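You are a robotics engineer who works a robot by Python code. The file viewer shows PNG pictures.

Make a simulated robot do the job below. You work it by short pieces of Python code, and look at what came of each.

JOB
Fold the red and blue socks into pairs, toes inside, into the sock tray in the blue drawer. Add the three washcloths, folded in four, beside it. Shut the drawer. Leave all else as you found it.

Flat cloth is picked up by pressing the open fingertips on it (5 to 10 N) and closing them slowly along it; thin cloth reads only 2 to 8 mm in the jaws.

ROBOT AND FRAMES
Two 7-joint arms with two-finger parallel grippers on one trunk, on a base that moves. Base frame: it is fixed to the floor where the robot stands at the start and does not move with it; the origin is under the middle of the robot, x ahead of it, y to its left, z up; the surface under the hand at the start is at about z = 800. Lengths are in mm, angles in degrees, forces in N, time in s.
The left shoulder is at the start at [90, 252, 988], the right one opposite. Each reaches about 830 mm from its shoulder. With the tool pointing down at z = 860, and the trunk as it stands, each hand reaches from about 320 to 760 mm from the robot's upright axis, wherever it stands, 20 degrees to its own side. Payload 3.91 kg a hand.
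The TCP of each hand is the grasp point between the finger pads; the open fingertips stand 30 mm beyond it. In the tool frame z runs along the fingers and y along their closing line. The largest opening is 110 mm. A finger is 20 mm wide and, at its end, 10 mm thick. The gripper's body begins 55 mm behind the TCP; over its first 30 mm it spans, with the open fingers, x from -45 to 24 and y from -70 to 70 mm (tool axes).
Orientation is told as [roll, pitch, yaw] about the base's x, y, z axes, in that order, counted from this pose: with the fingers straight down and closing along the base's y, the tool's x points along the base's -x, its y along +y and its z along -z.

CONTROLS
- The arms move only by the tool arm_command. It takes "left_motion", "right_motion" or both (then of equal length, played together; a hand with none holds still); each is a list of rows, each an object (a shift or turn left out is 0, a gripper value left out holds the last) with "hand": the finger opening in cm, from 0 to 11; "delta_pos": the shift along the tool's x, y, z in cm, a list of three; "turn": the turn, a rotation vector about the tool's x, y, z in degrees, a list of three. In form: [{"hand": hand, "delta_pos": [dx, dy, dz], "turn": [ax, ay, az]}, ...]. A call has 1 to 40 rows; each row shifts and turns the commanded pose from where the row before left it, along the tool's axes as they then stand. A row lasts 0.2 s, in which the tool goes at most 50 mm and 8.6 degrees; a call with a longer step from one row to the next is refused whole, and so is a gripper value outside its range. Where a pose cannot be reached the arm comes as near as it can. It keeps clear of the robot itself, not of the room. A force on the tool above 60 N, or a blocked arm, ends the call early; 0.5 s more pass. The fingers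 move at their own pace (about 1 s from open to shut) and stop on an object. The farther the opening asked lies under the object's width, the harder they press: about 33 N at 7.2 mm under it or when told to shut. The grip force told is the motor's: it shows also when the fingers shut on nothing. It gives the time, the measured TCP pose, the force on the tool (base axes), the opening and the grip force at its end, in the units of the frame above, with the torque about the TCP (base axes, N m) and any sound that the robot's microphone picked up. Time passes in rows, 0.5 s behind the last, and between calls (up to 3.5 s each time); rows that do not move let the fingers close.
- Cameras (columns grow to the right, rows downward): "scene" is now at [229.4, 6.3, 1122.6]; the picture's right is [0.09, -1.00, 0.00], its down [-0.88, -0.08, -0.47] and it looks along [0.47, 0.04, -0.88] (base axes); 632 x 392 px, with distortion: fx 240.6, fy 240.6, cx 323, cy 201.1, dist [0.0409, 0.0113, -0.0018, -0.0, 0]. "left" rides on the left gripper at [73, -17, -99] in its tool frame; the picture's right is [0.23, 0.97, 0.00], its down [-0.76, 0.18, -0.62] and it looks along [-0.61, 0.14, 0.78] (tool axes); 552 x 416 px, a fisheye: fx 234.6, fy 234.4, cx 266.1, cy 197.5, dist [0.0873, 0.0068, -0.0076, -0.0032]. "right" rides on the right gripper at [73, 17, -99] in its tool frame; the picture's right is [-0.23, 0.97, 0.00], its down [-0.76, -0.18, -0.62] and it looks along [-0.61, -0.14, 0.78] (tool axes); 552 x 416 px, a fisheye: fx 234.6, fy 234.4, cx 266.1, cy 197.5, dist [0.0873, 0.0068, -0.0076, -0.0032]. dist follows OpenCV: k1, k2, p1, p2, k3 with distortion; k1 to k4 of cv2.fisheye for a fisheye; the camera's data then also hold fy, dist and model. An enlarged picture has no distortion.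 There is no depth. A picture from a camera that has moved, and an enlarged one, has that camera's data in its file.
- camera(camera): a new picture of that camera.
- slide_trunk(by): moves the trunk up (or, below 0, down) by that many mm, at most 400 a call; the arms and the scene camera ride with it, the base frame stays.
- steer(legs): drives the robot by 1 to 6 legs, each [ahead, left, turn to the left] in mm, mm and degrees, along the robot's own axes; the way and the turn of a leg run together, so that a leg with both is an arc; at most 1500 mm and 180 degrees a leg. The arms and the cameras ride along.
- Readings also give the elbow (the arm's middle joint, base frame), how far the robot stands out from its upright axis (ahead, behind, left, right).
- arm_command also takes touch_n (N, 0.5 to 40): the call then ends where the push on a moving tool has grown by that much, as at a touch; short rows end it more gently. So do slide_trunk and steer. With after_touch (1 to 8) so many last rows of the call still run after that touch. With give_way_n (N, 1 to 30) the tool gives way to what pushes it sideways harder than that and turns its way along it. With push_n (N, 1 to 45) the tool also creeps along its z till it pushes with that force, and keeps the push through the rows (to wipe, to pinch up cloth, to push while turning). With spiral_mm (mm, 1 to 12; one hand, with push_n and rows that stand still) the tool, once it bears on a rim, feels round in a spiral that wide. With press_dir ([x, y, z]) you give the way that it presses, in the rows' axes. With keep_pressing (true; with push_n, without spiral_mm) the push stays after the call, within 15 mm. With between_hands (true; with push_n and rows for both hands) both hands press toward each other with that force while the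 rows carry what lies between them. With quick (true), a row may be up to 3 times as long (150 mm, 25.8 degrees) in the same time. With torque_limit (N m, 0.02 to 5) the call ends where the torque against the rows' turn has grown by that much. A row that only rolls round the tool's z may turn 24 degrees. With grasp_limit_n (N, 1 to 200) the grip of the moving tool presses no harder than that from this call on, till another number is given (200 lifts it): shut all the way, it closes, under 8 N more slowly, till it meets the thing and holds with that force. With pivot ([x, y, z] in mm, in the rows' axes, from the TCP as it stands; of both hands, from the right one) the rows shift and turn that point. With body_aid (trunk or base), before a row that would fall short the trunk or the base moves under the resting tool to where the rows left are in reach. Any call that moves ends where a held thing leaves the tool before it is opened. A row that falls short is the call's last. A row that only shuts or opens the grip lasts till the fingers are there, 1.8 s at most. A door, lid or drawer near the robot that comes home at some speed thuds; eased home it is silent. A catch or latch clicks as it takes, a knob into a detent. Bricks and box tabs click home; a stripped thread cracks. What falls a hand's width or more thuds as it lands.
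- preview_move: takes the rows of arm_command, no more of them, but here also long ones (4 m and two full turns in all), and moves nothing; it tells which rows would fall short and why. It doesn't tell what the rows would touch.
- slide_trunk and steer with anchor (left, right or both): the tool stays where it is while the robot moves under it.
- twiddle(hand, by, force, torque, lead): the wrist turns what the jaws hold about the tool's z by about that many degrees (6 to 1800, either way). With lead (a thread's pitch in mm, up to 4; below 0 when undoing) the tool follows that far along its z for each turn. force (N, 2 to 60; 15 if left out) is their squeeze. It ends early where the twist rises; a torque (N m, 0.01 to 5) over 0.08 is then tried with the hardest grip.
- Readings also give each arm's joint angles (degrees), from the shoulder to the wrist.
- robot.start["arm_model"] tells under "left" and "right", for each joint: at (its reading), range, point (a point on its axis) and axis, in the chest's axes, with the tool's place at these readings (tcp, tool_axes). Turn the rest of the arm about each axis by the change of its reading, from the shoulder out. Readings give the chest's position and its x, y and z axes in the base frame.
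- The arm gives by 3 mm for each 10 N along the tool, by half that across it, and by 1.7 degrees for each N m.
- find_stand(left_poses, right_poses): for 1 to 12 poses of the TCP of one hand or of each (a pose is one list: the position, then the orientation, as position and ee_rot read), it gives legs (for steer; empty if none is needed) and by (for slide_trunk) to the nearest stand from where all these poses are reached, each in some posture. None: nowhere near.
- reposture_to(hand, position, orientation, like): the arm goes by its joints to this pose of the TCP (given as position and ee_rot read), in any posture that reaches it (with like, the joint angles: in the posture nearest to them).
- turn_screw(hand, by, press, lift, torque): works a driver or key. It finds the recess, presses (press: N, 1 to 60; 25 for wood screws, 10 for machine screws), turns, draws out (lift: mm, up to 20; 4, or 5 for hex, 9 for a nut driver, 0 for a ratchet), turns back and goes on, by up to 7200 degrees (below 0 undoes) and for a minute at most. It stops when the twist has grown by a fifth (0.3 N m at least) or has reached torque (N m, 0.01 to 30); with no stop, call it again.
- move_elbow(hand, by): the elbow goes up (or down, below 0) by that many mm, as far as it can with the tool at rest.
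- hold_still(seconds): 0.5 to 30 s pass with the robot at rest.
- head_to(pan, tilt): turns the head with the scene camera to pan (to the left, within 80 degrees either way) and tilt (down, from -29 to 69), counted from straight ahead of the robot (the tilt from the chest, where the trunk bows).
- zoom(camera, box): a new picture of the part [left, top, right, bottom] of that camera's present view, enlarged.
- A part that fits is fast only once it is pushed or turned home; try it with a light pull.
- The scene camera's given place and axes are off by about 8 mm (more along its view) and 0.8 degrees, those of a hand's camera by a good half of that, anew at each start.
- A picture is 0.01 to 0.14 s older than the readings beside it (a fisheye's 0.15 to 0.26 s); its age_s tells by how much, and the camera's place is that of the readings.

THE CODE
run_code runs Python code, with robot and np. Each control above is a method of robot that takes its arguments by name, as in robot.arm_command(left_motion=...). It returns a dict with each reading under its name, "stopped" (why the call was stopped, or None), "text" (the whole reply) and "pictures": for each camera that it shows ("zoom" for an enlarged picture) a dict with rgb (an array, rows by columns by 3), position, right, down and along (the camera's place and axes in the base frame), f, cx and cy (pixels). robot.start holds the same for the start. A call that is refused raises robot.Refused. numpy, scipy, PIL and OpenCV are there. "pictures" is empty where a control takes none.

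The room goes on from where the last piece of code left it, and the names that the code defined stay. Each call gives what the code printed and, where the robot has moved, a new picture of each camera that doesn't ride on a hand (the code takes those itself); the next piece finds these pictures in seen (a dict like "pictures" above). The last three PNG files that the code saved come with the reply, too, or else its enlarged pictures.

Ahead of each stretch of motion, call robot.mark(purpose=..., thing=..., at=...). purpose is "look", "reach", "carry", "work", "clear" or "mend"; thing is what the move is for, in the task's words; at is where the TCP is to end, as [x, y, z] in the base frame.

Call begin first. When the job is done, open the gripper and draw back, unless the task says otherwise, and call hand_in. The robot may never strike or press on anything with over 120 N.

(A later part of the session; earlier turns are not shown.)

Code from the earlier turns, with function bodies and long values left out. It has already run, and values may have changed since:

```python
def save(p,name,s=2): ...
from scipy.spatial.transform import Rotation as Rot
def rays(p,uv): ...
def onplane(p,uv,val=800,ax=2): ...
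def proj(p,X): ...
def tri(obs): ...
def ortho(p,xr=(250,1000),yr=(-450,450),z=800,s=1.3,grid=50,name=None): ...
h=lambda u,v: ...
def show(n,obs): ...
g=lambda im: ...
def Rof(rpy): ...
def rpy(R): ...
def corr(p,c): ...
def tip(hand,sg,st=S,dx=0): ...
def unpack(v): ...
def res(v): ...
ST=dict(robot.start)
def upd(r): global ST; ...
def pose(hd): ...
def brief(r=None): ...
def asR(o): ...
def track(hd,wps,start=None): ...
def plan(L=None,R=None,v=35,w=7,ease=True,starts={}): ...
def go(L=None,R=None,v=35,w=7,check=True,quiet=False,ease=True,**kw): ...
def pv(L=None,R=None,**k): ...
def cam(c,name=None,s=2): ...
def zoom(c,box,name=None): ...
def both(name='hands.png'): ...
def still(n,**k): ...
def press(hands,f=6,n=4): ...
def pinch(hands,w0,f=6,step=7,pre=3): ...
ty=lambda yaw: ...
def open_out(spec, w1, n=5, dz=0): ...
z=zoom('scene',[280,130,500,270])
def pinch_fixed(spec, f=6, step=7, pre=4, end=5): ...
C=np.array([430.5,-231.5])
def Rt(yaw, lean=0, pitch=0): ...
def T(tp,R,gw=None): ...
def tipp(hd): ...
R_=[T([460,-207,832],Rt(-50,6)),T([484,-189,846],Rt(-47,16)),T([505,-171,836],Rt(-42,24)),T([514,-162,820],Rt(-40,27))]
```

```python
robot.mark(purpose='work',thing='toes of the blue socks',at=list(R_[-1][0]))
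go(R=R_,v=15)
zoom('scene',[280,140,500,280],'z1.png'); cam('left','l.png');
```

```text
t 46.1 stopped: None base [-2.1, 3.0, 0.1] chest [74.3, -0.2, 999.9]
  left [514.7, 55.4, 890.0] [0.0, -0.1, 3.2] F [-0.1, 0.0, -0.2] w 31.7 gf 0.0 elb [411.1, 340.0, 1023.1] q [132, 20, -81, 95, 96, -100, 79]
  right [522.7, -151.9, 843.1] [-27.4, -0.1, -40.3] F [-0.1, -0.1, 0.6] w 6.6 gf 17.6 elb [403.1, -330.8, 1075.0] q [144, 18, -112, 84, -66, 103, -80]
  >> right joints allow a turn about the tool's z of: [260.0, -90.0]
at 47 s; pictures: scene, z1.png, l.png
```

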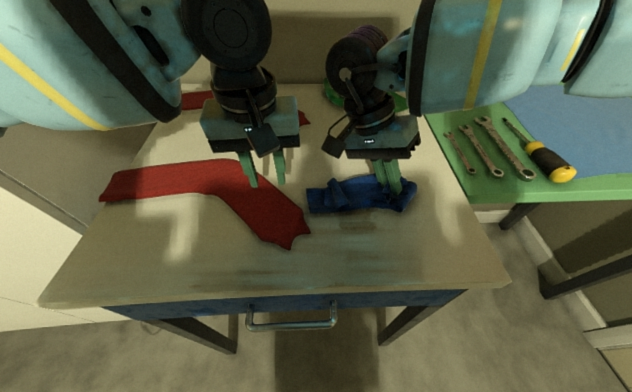

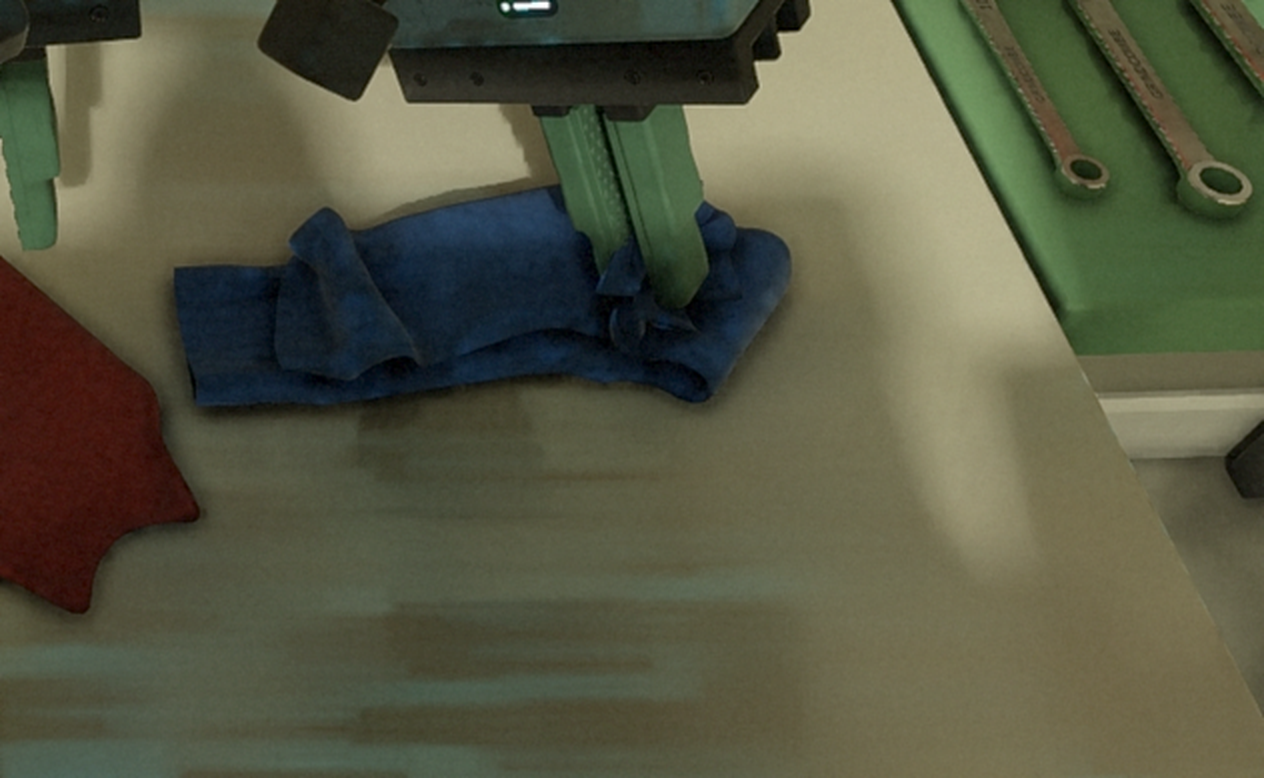

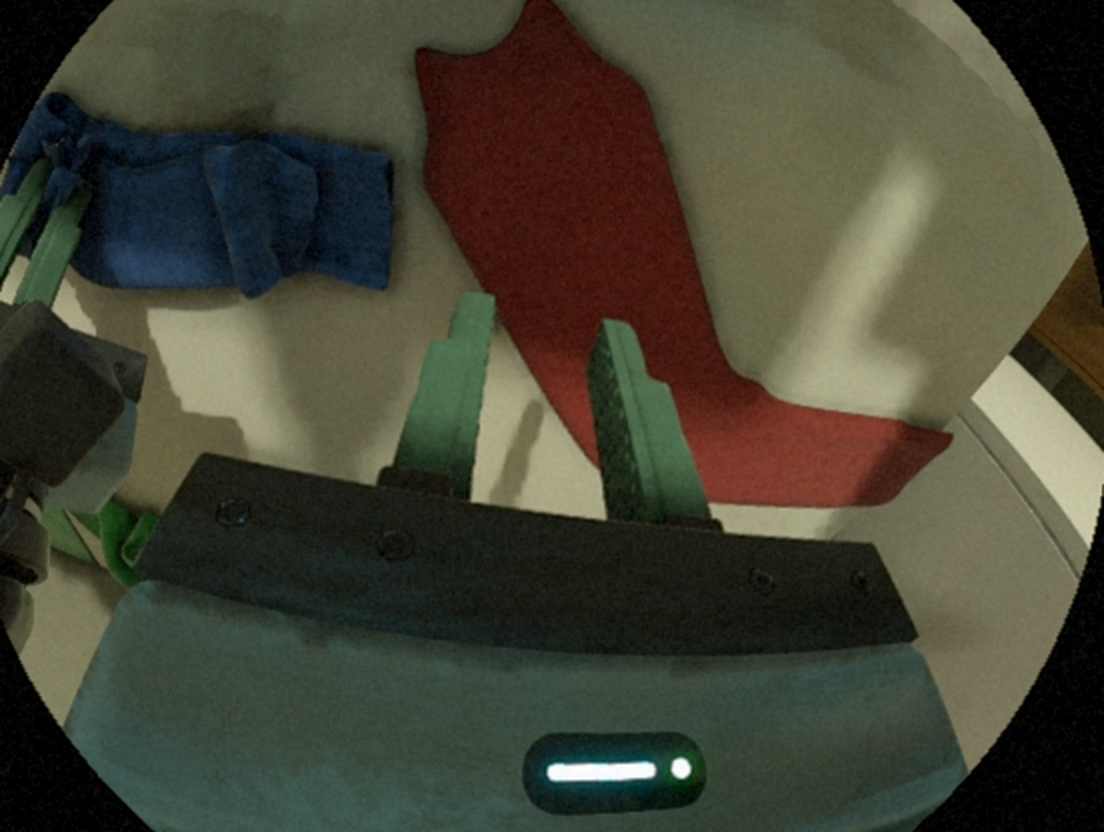

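```python
robot.mark(purpose='work',thing='toes of the blue socks',at=[520,-138,845])
go(R=[T([516,-150,819],Rt(-27,27))],v=10,quiet=True)
robot.mark(purpose='clear',thing='toes of the blue socks',at=[540,-230,900])
p,R=pose('right')
upd(robot.arm_command(right_motion=[{'hand':1.6,'delta_pos':[0,.4,-.2]},{'hand':2.6,'delta_pos':[0,.5,-.3]},{'hand':2.6}]))
p,R=pose('right')
go(L=[([515,52,888],[0,0,3],32),([515,20,880],[0,0,2],32),([515,-26,868],[0,0,2],32)],R=[(p-35*R[:,2],R,26),([535,-190,905],Rt(-25,12),40),([540,-270,915],Rt(-25,0),40)],v=25)
z=zoom('scene',[280,140,500,280],'z1.png'); cam('left','l.png');
ortho(z,xr=(420,620),yr=(-260,40),z=808,s=3.5,grid=20,name='o1.png');
```

```text
t 50.7 stopped: None base [-2.1, 3.0, 0.1] chest [74.3, -0.1, 998.7]
  left [515.3, -26.3, 867.8] [0.3, 0.4, 2.0] F [-0.1, -0.1, -0.1] w 31.7 gf 0.0 elb [422.8, 264.1, 1012.9] q [130, 7, -83, 84, 93, -98, 80]
  right [539.4, -270.0, 914.5] [0.1, 0.1, -25.0] F [0.1, 0.1, -0.2] w 40.5 gf 0.0 elb [315.0, -481.0, 1081.9] q [151, 48, -104, 98, -73, 93, -107]
  >> left joints allow a turn about the tool's z of: [250.0, -90.0]
  >> right joints allow a turn about the tool's z of: [280.0, -60.0]
at 51 s; pictures: scene, z1.png, l.png, o1.png
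```

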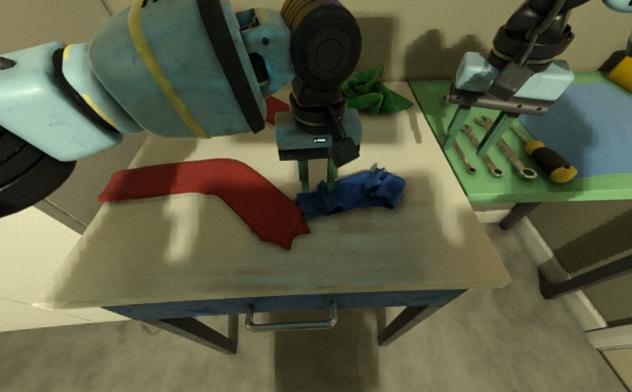

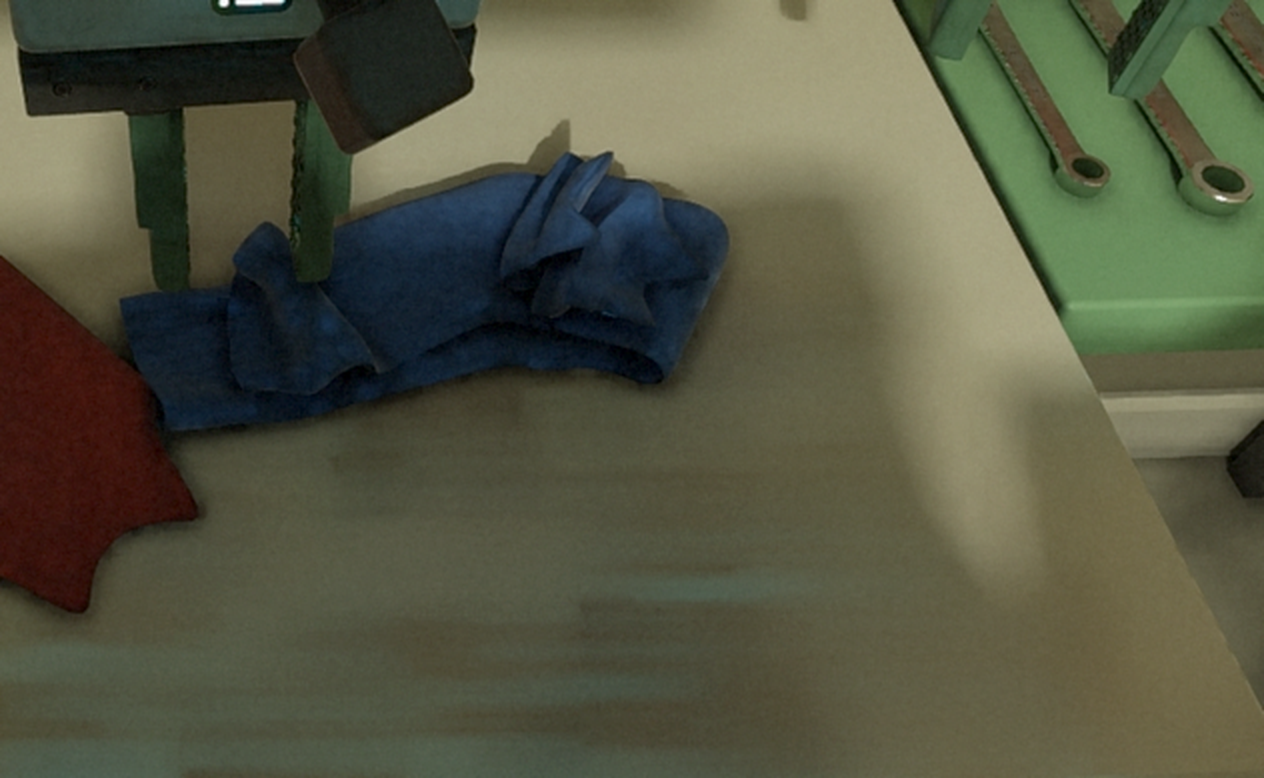

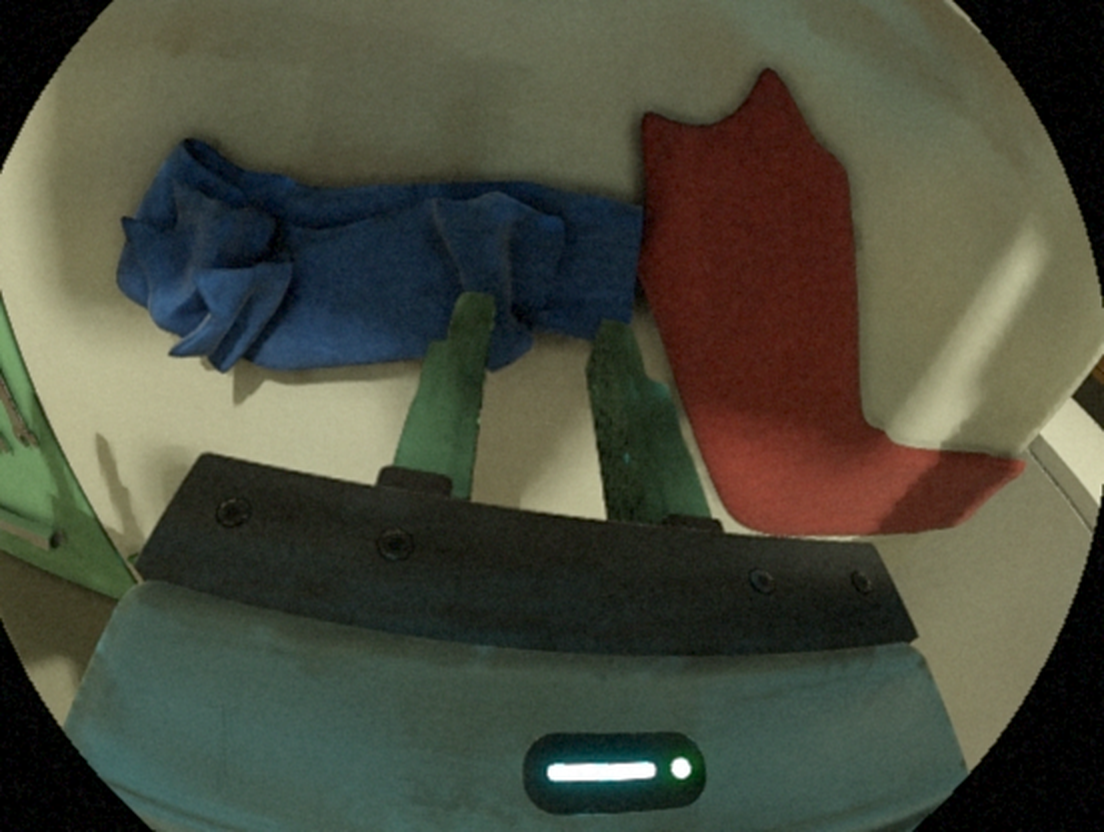

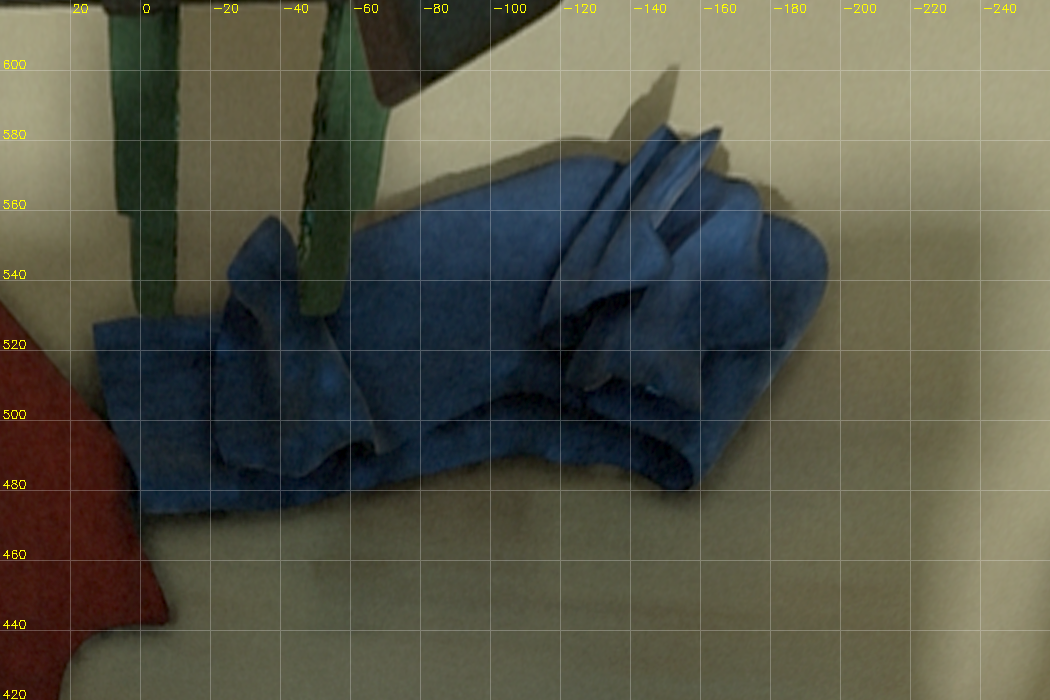

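```python
C=np.array([508,-15.5])
L1=[([*C,858],[0,0,15],30),([*C,841],[0,0,15],30)]
L2=[T([514,-38,835],Rt(12,-4)),T([522,-70,868],Rt(6,-10)),T([527,-115,876],Rt(-2,-16)),T([528,-155,858],Rt(-9,-22)),T([526,-180,828],Rt(-14,-26))]
R2=[([530,-300,918],),([520,-340,922],),([510,-380,926],),([500,-410,930],),([495,-430,930],)]
pv(L=L1+L2,R=[(None,),(None,)]+R2,v=20)
```

```text
15 rows: left hand would fall short: row 9, 10, 11, 12, 13, 14, 15 (row 9: the arm would meet the robot's body; short by 20.0 mm and 4.0 degrees; no clear posture reaches the last pose from here; it does with the base 0.0 mm ahead and -200.0 to the left; with body_aid the robot looks for a place from which the rows are in reach)
at 51 s; pictures: scene
```

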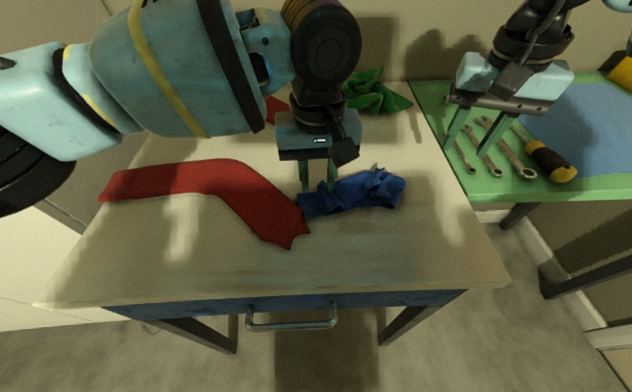

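```python
R1=[([525,-130,900],[0,0,-3],30),([510,-30,872],[0,0,13],30),([*C,852],[0,0,15],30)]
L1=[([530,110,890],[0,0,2],36),([560,210,895],[0,0,2],36),([570,225,895],[0,0,2],36)]
pv(L=L1+[(None,)]*5,R=R1+L2,v=30)
robot.mark(purpose='reach',thing='cuffs of the blue socks',at=[*C,836])
go(L1,R1,v=30)
a=cam('right','r.png'); zoom('scene',[270,140,430,240],'z1.png');
```

```text
18 rows: every row is in reach
t 53.3 stopped: None base [-2.1, 3.0, 0.1] chest [73.9, -0.0, 1001.2]
  left [570.0, 225.8, 895.2] [-0.1, -0.2, 1.9] F [-0.2, -0.1, -0.2] w 35.6 gf 0.2 elb [362.0, 444.0, 1014.1] q [130, 40, -79, 92, 93, -103, 54]
  right [508.5, -15.0, 852.2] [-0.1, 0.2, 15.0] F [-0.1, -0.1, 0.1] w 30.6 gf 0.0 elb [410.1, -306.0, 1067.0] q [141, 14, -99, 93, -76, 84, -118]
  >> left joints allow a turn about the tool's z of: [220.0, -120.0]
  >> right joints allow a turn about the tool's z of: [310.0, -50.0]
at 53 s; pictures: scene, r.png, z1.png
```

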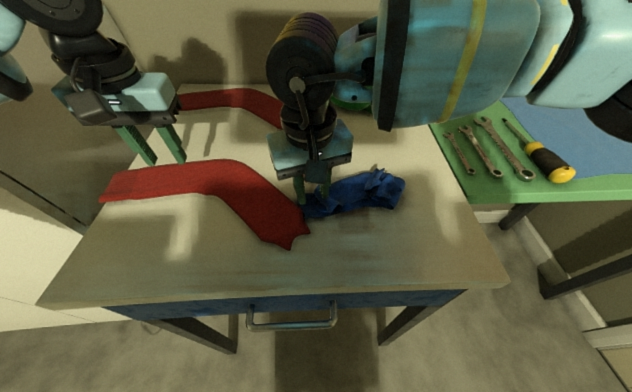

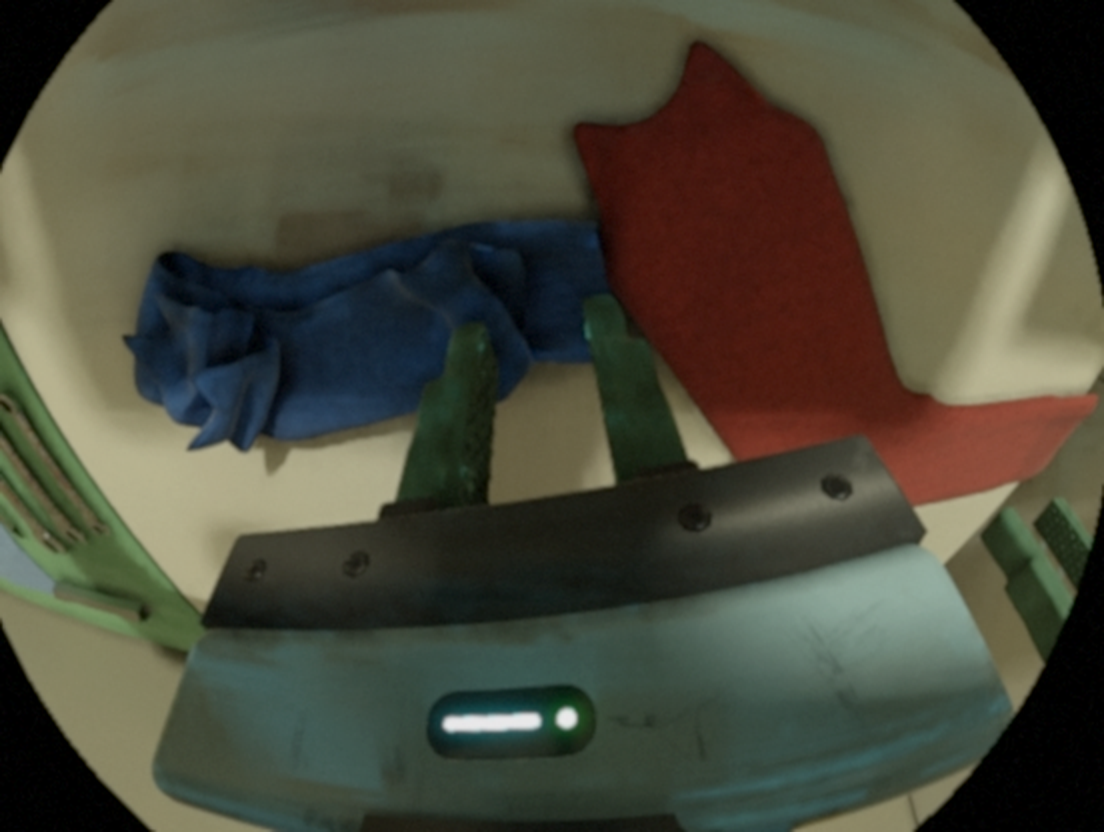

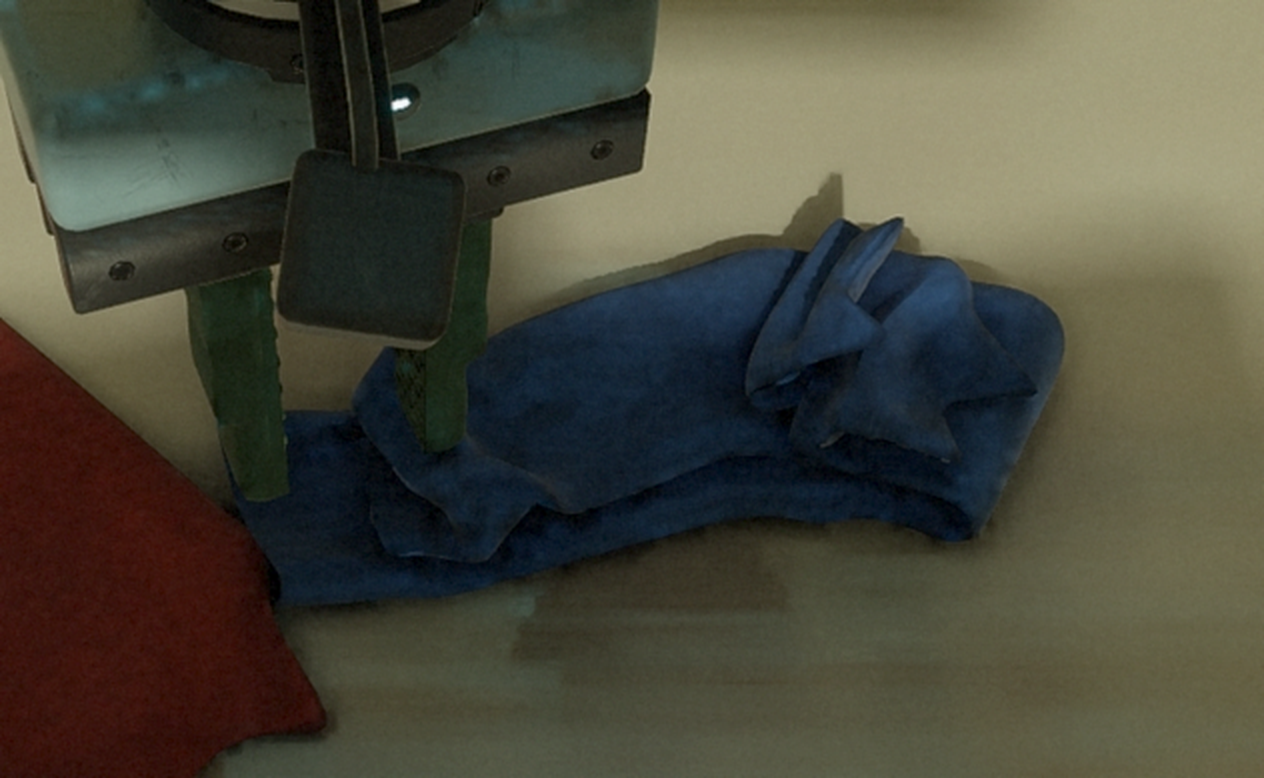

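```python
robot.mark(purpose='work',thing='cuffs of the blue socks',at=[510,-28,837])
go(R=[T([507.5,-17.5,811],Rt(15,5),30)],v=10,quiet=True)
press(['right'],7,5); brief()
zoom('scene',[270,140,430,240],'z0.png');
pinch_fixed({'right':-1},f=7,step=6,pre=1); brief()
a=cam('right','r.png'); zoom('scene',[270,140,430,240],'z1.png');
```

```text
t 55.2 stopped: None base [-2.1, 3.0, 0.1] chest [73.5, -0.0, 1001.2]
  left [569.3, 225.6, 895.3] [-0.1, -0.3, 1.9] F [-0.1, -0.1, -0.2] w 35.6 gf 0.1 elb [362.0, 444.0, 1014.1] q [130, 40, -79, 92, 93, -103, 54]
  right [506.5, -15.8, 837.3] [-4.8, -0.4, 15.0] F [-0.2, 0.9, 6.3] w 30.6 gf 0.0 elb [412.1, -293.9, 1066.0] q [141, 12, -101, 93, -79, 85, -116]
  >> left_mean force: [-0.18, -0.11, -0.19]
  >> right_mean force: [-0.24, 0.36, 3.54]
  >> right joints allow a turn about the tool's z of: [300.0, -50.0]
t 57.0 stopped: None base [-2.1, 3.0, 0.1] chest [73.5, 0.1, 1001.2]
  left [569.3, 225.6, 895.4] [-0.1, -0.3, 1.9] F [-0.1, -0.1, -0.2] w 35.6 gf 0.0 elb [362.0, 444.0, 1014.1] q [130, 40, -79, 92, 93, -103, 54]
  right [509.9, -27.4, 837.8] [-4.9, -0.6, 14.9] F [-0.4, 1.5, 6.2] w 3.1 gf 33.1 elb [411.0, -304.0, 1065.9] q [141, 14, -102, 94, -79, 85, -117]
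  >> left_mean force: [-0.1, -0.09, -0.2]
  >> right_mean force: [-0.24, 1.44, 5.95]
  >> right joints allow a turn about the tool's z of: [310.0, -50.0]
at 57 s; pictures: scene, z0.png, r.png, z1.png
```

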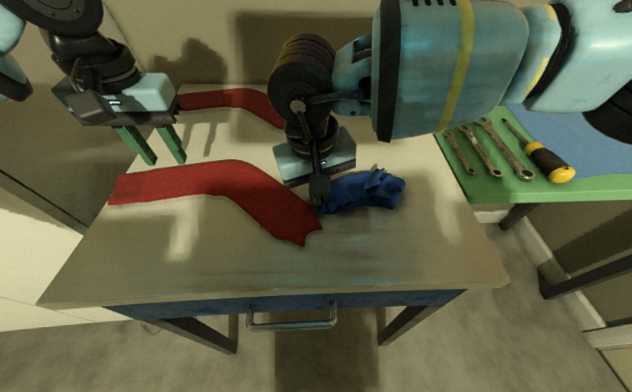

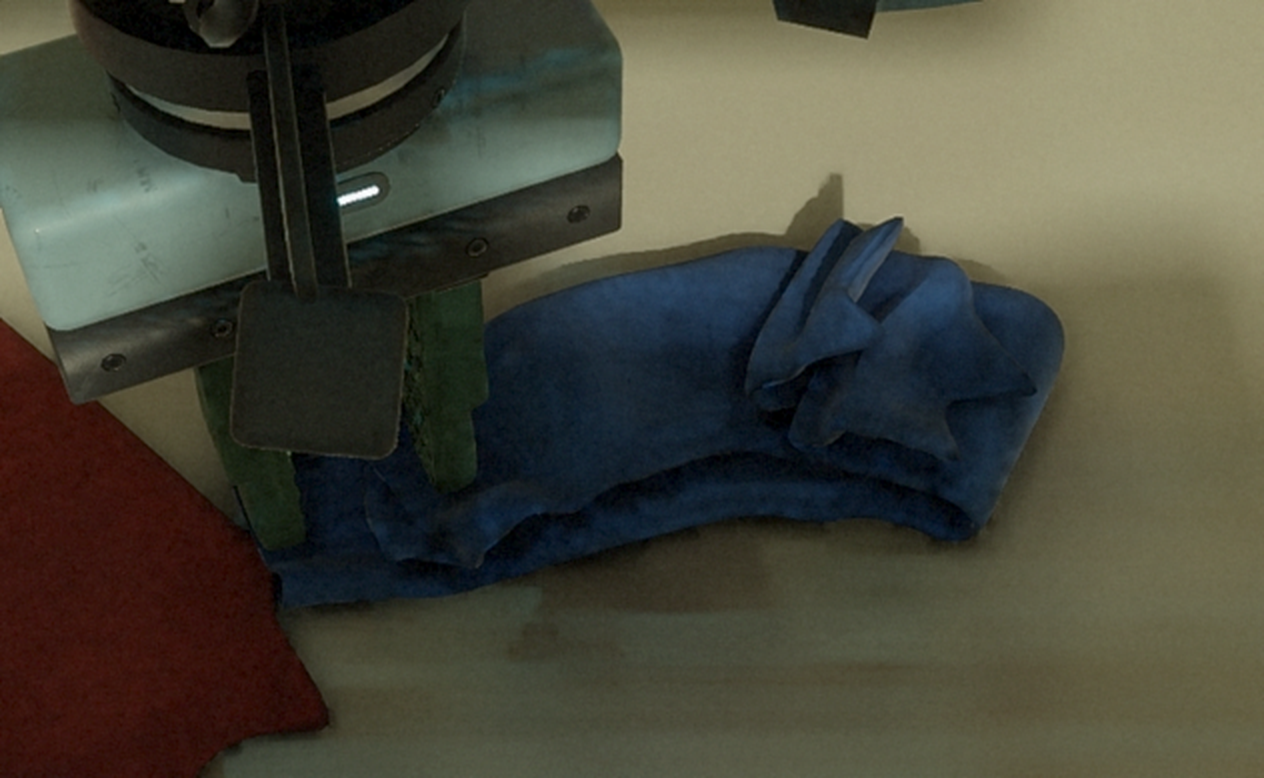

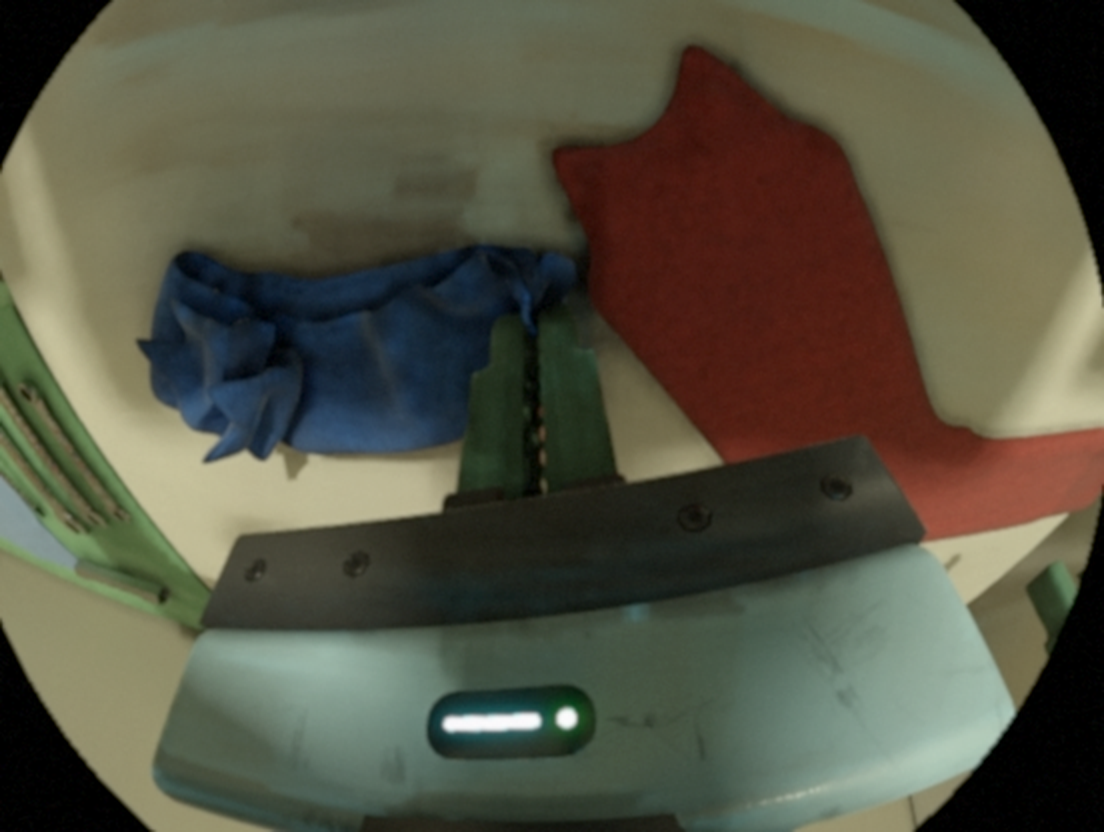

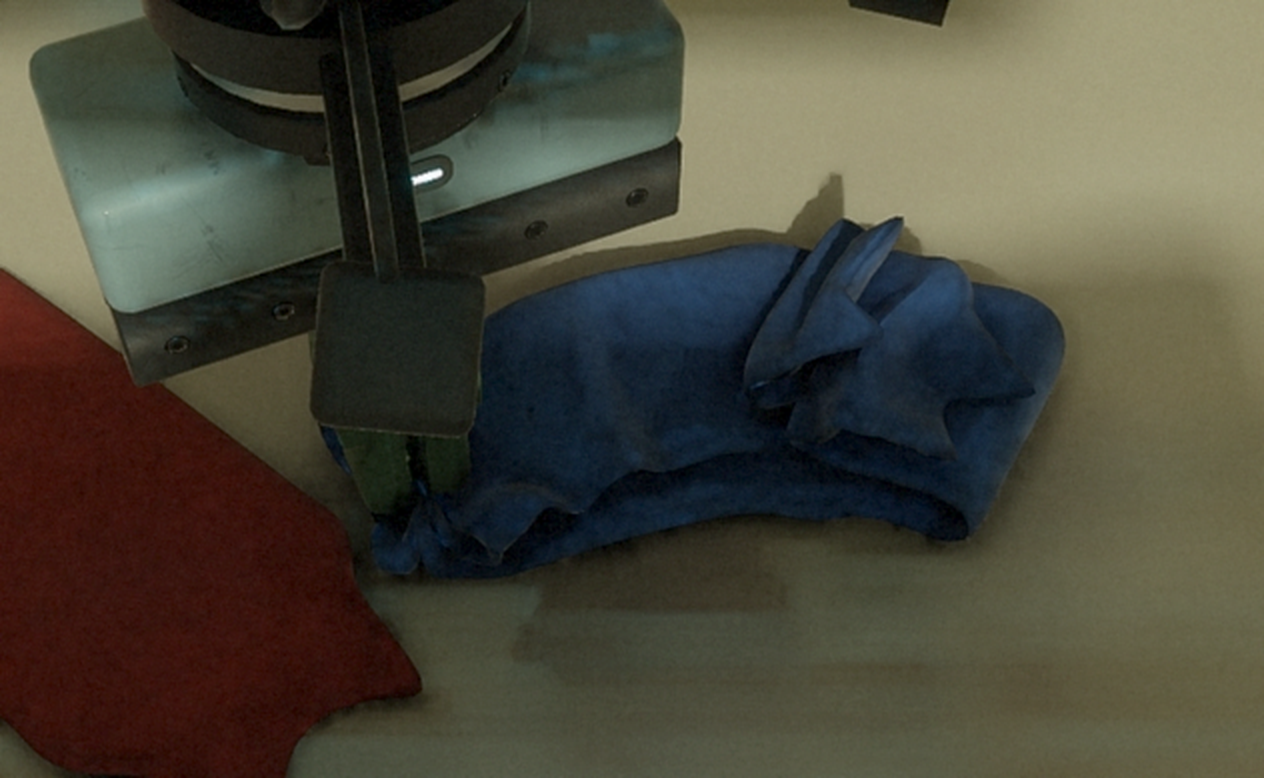

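```python
L2=[T([513,-38,835],Rt(12,0)),T([521,-68,868],Rt(6,-8)),T([526,-105,878],Rt(0,-15))]
robot.mark(purpose='work',thing='cuffs of the blue socks',at=[522,-192,855])
go(R=L2,v=16)
a=cam('right','r.png'); zoom('scene',[290,130,450,230],'z1.png');
```

```text
t 59.1 stopped: None base [-2.1, 3.0, 0.1] chest [73.3, -0.1, 1002.8]
  left [569.7, 225.3, 895.1] [-0.1, -0.2, 1.9] F [0.1, 0.2, 0.0] w 35.6 gf 0.1 elb [362.0, 444.0, 1014.9] q [130, 40, -80, 92, 93, -103, 54]
  right [526.7, -113.7, 903.5] [14.7, 0.4, 0.1] F [0.2, -0.2, -0.1] w 2.9 gf 32.8 elb [367.2, -424.1, 1062.1] q [141, 36, -93, 100, -70, 80, -116]
  >> right joints allow a turn about the tool's z of: [300.0, -50.0]
at 59 s; pictures: scene, r.png, z1.png
```

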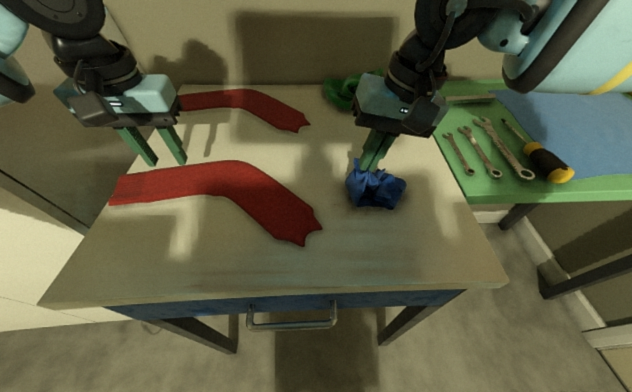

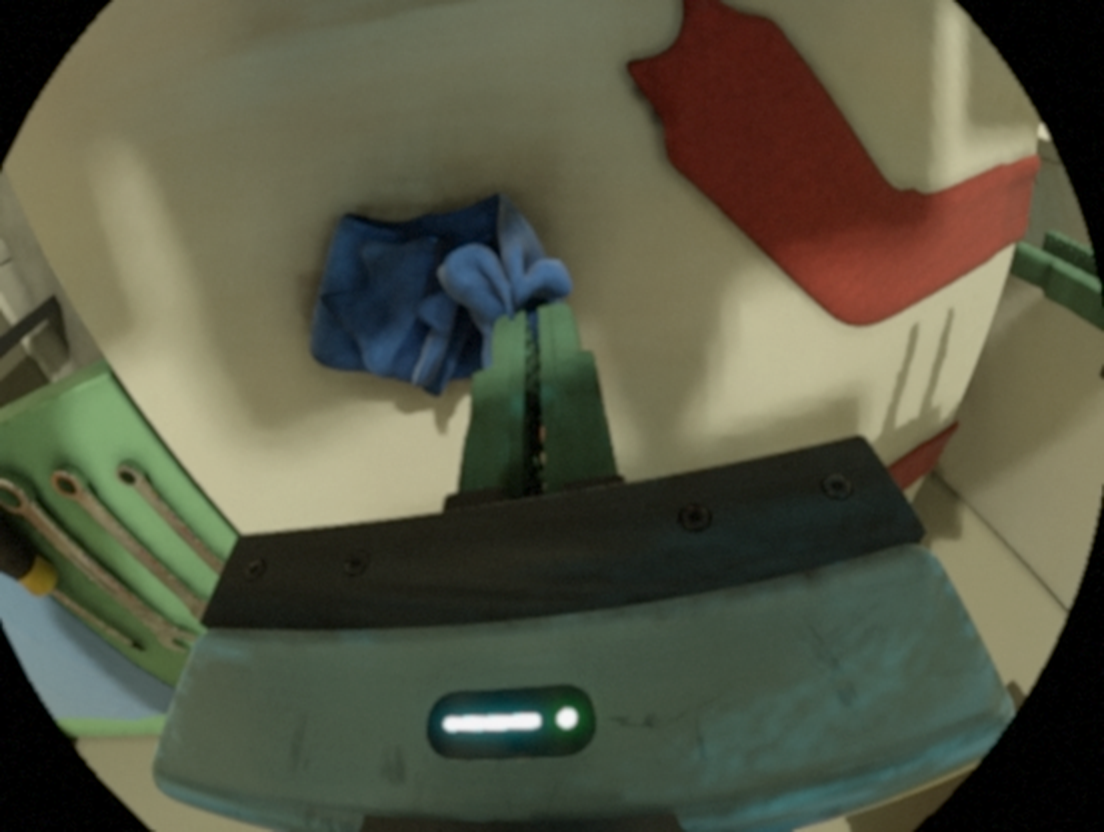

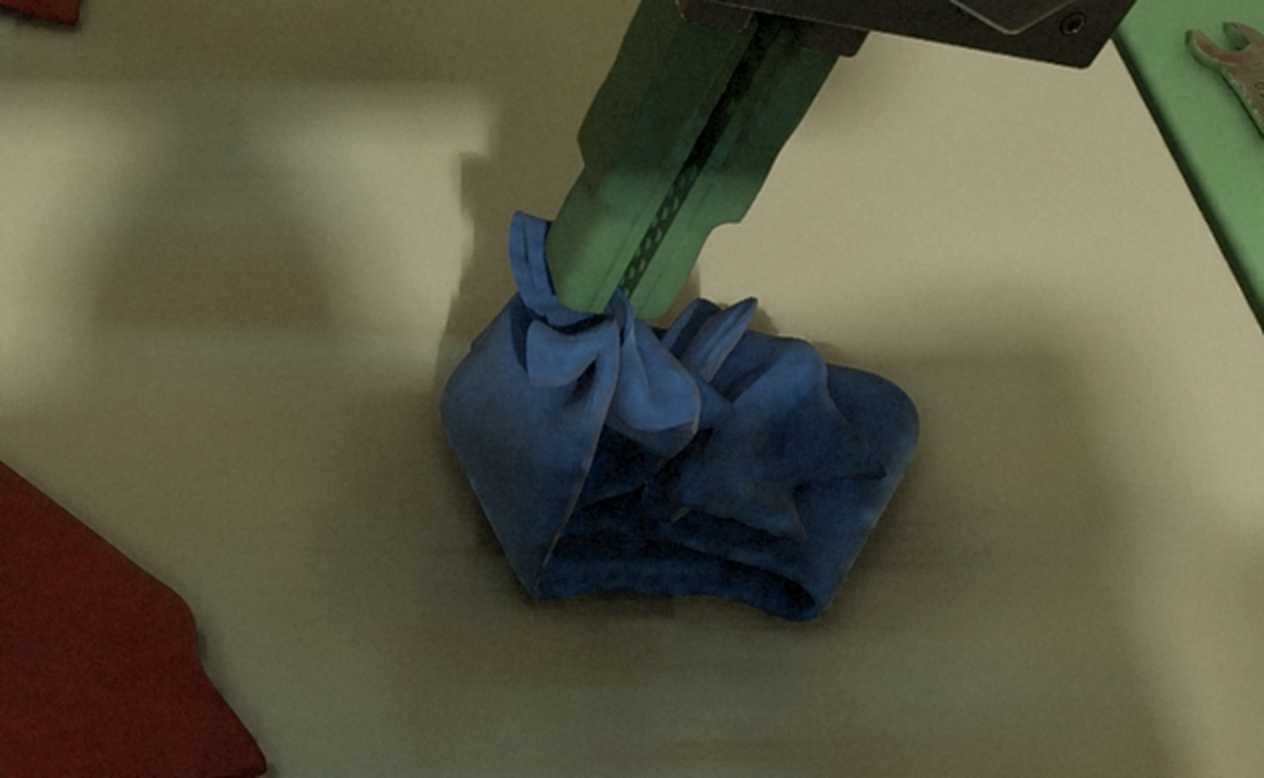

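```python
L2=[T([528,-150,866],Rt(-8,-23)),T([527,-181,836],Rt(-14,-30))]
go(R=L2,v=14)
a=cam('right','r.png'); zoom('scene',[300,135,440,225],'z1.png');
```

```text
t 61.3 stopped: None base [-2.1, 3.0, 0.1] chest [73.4, 0.2, 1002.7]
  left [569.7, 225.4, 894.9] [-0.1, -0.2, 1.9] F [0.2, -0.2, 0.0] w 35.6 gf 0.1 elb [362.0, 444.0, 1014.9] q [130, 40, -80, 92, 93, -103, 54]
  right [523.1, -194.9, 862.2] [30.1, -0.1, -14.1] F [-0.4, 0.1, 0.0] w 2.6 gf 33.2 elb [292.9, -516.1, 1011.0] q [132, 57, -91, 111, -74, 65, -115]
  >> right joints allow a turn about the tool's z of: [300.0, -60.0]
at 62 s; pictures: scene, r.png, z1.png
```

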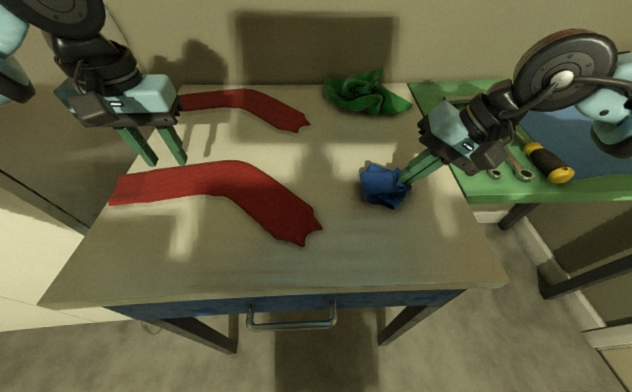

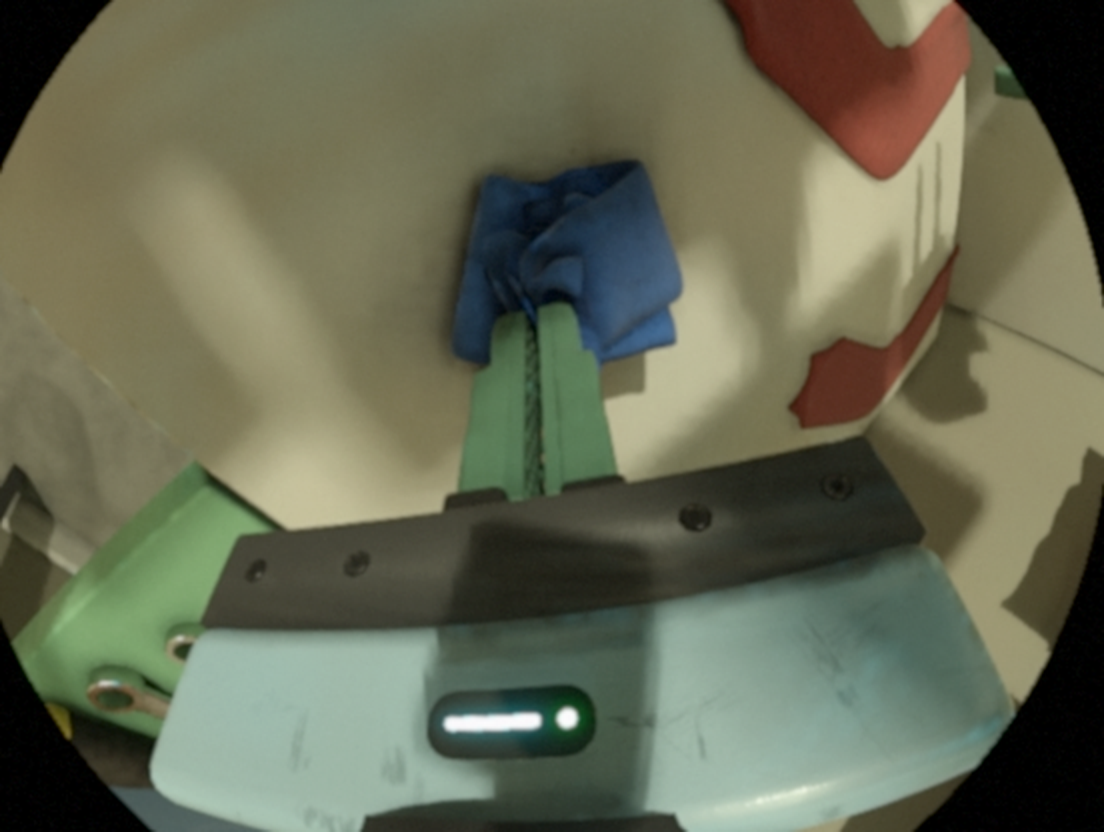

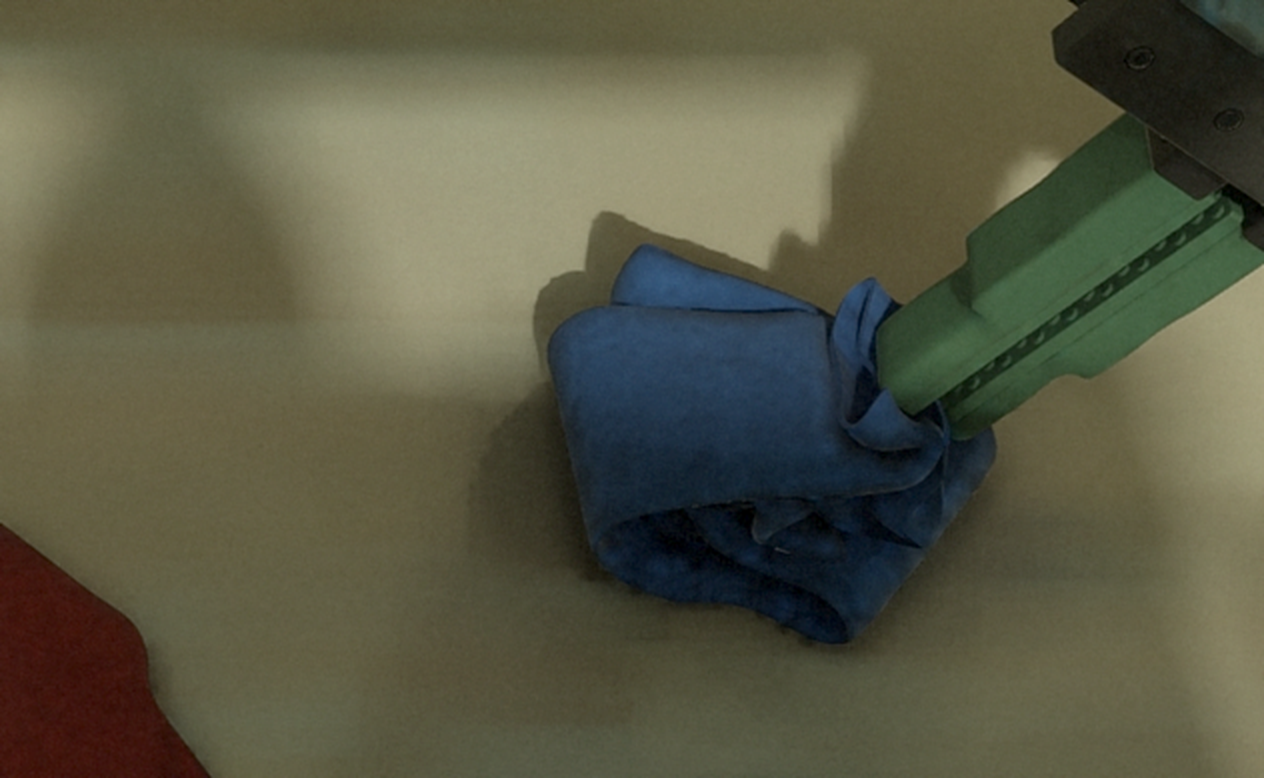

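```python
go(R=[T([524,-183,820],Rt(-16,-30))],v=8)
robot.mark(purpose='clear',thing='blue sock pair',at=[540,-225,915])
upd(robot.arm_command(right_motion=[{'hand':1.4,'delta_pos':[0,-.4,-.3]},{'hand':2.2,'delta_pos':[0,-.5,-.4]},{'hand':2.2}]))
p,R=pose('right')
go(R=[(p-30*R[:,2],R,22),([540,-225,915],Rt(-22,-12),30)],v=20)
a=cam('right','r.png'); zoom('scene',[320,145,440,220],'z1.png');
```

```text
t 66.2 stopped: None base [-2.1, 3.0, 0.1] chest [73.2, 0.2, 1001.8]
  left [569.4, 225.2, 895.2] [-0.1, -0.3, 1.9] F [0.0, -0.2, -0.1] w 35.6 gf 0.0 elb [361.9, 443.9, 1014.1] q [130, 40, -79, 92, 93, -103, 54]
  right [519.8, -197.9, 847.7] [30.2, -0.2, -15.8] F [0.1, -0.2, 3.0] w 2.9 gf 32.7 elb [288.0, -519.9, 1008.0] q [132, 58, -93, 113, -75, 62, -113]
  >> right joints allow a turn about the tool's z of: [300.0, -60.0]
t 68.6 stopped: None base [-2.1, 3.0, 0.1] chest [73.5, 0.3, 1001.3]
  left [569.6, 225.2, 895.0] [-0.1, -0.3, 1.9] F [0.0, -0.3, -0.2] w 35.6 gf 0.1 elb [363.0, 444.0, 1013.9] q [130, 40, -79, 92, 93, -103, 54]
  right [539.4, -224.6, 915.8] [11.6, -0.2, -22.1] F [-0.1, -0.1, -0.3] w 29.7 gf 0.2 elb [318.1, -486.1, 1061.0] q [144, 50, -94, 102, -74, 85, -105]
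  >> right joints allow a turn about the tool's z of: [280.0, -70.0]
at 69 s; pictures: scene, r.png, z1.png
```

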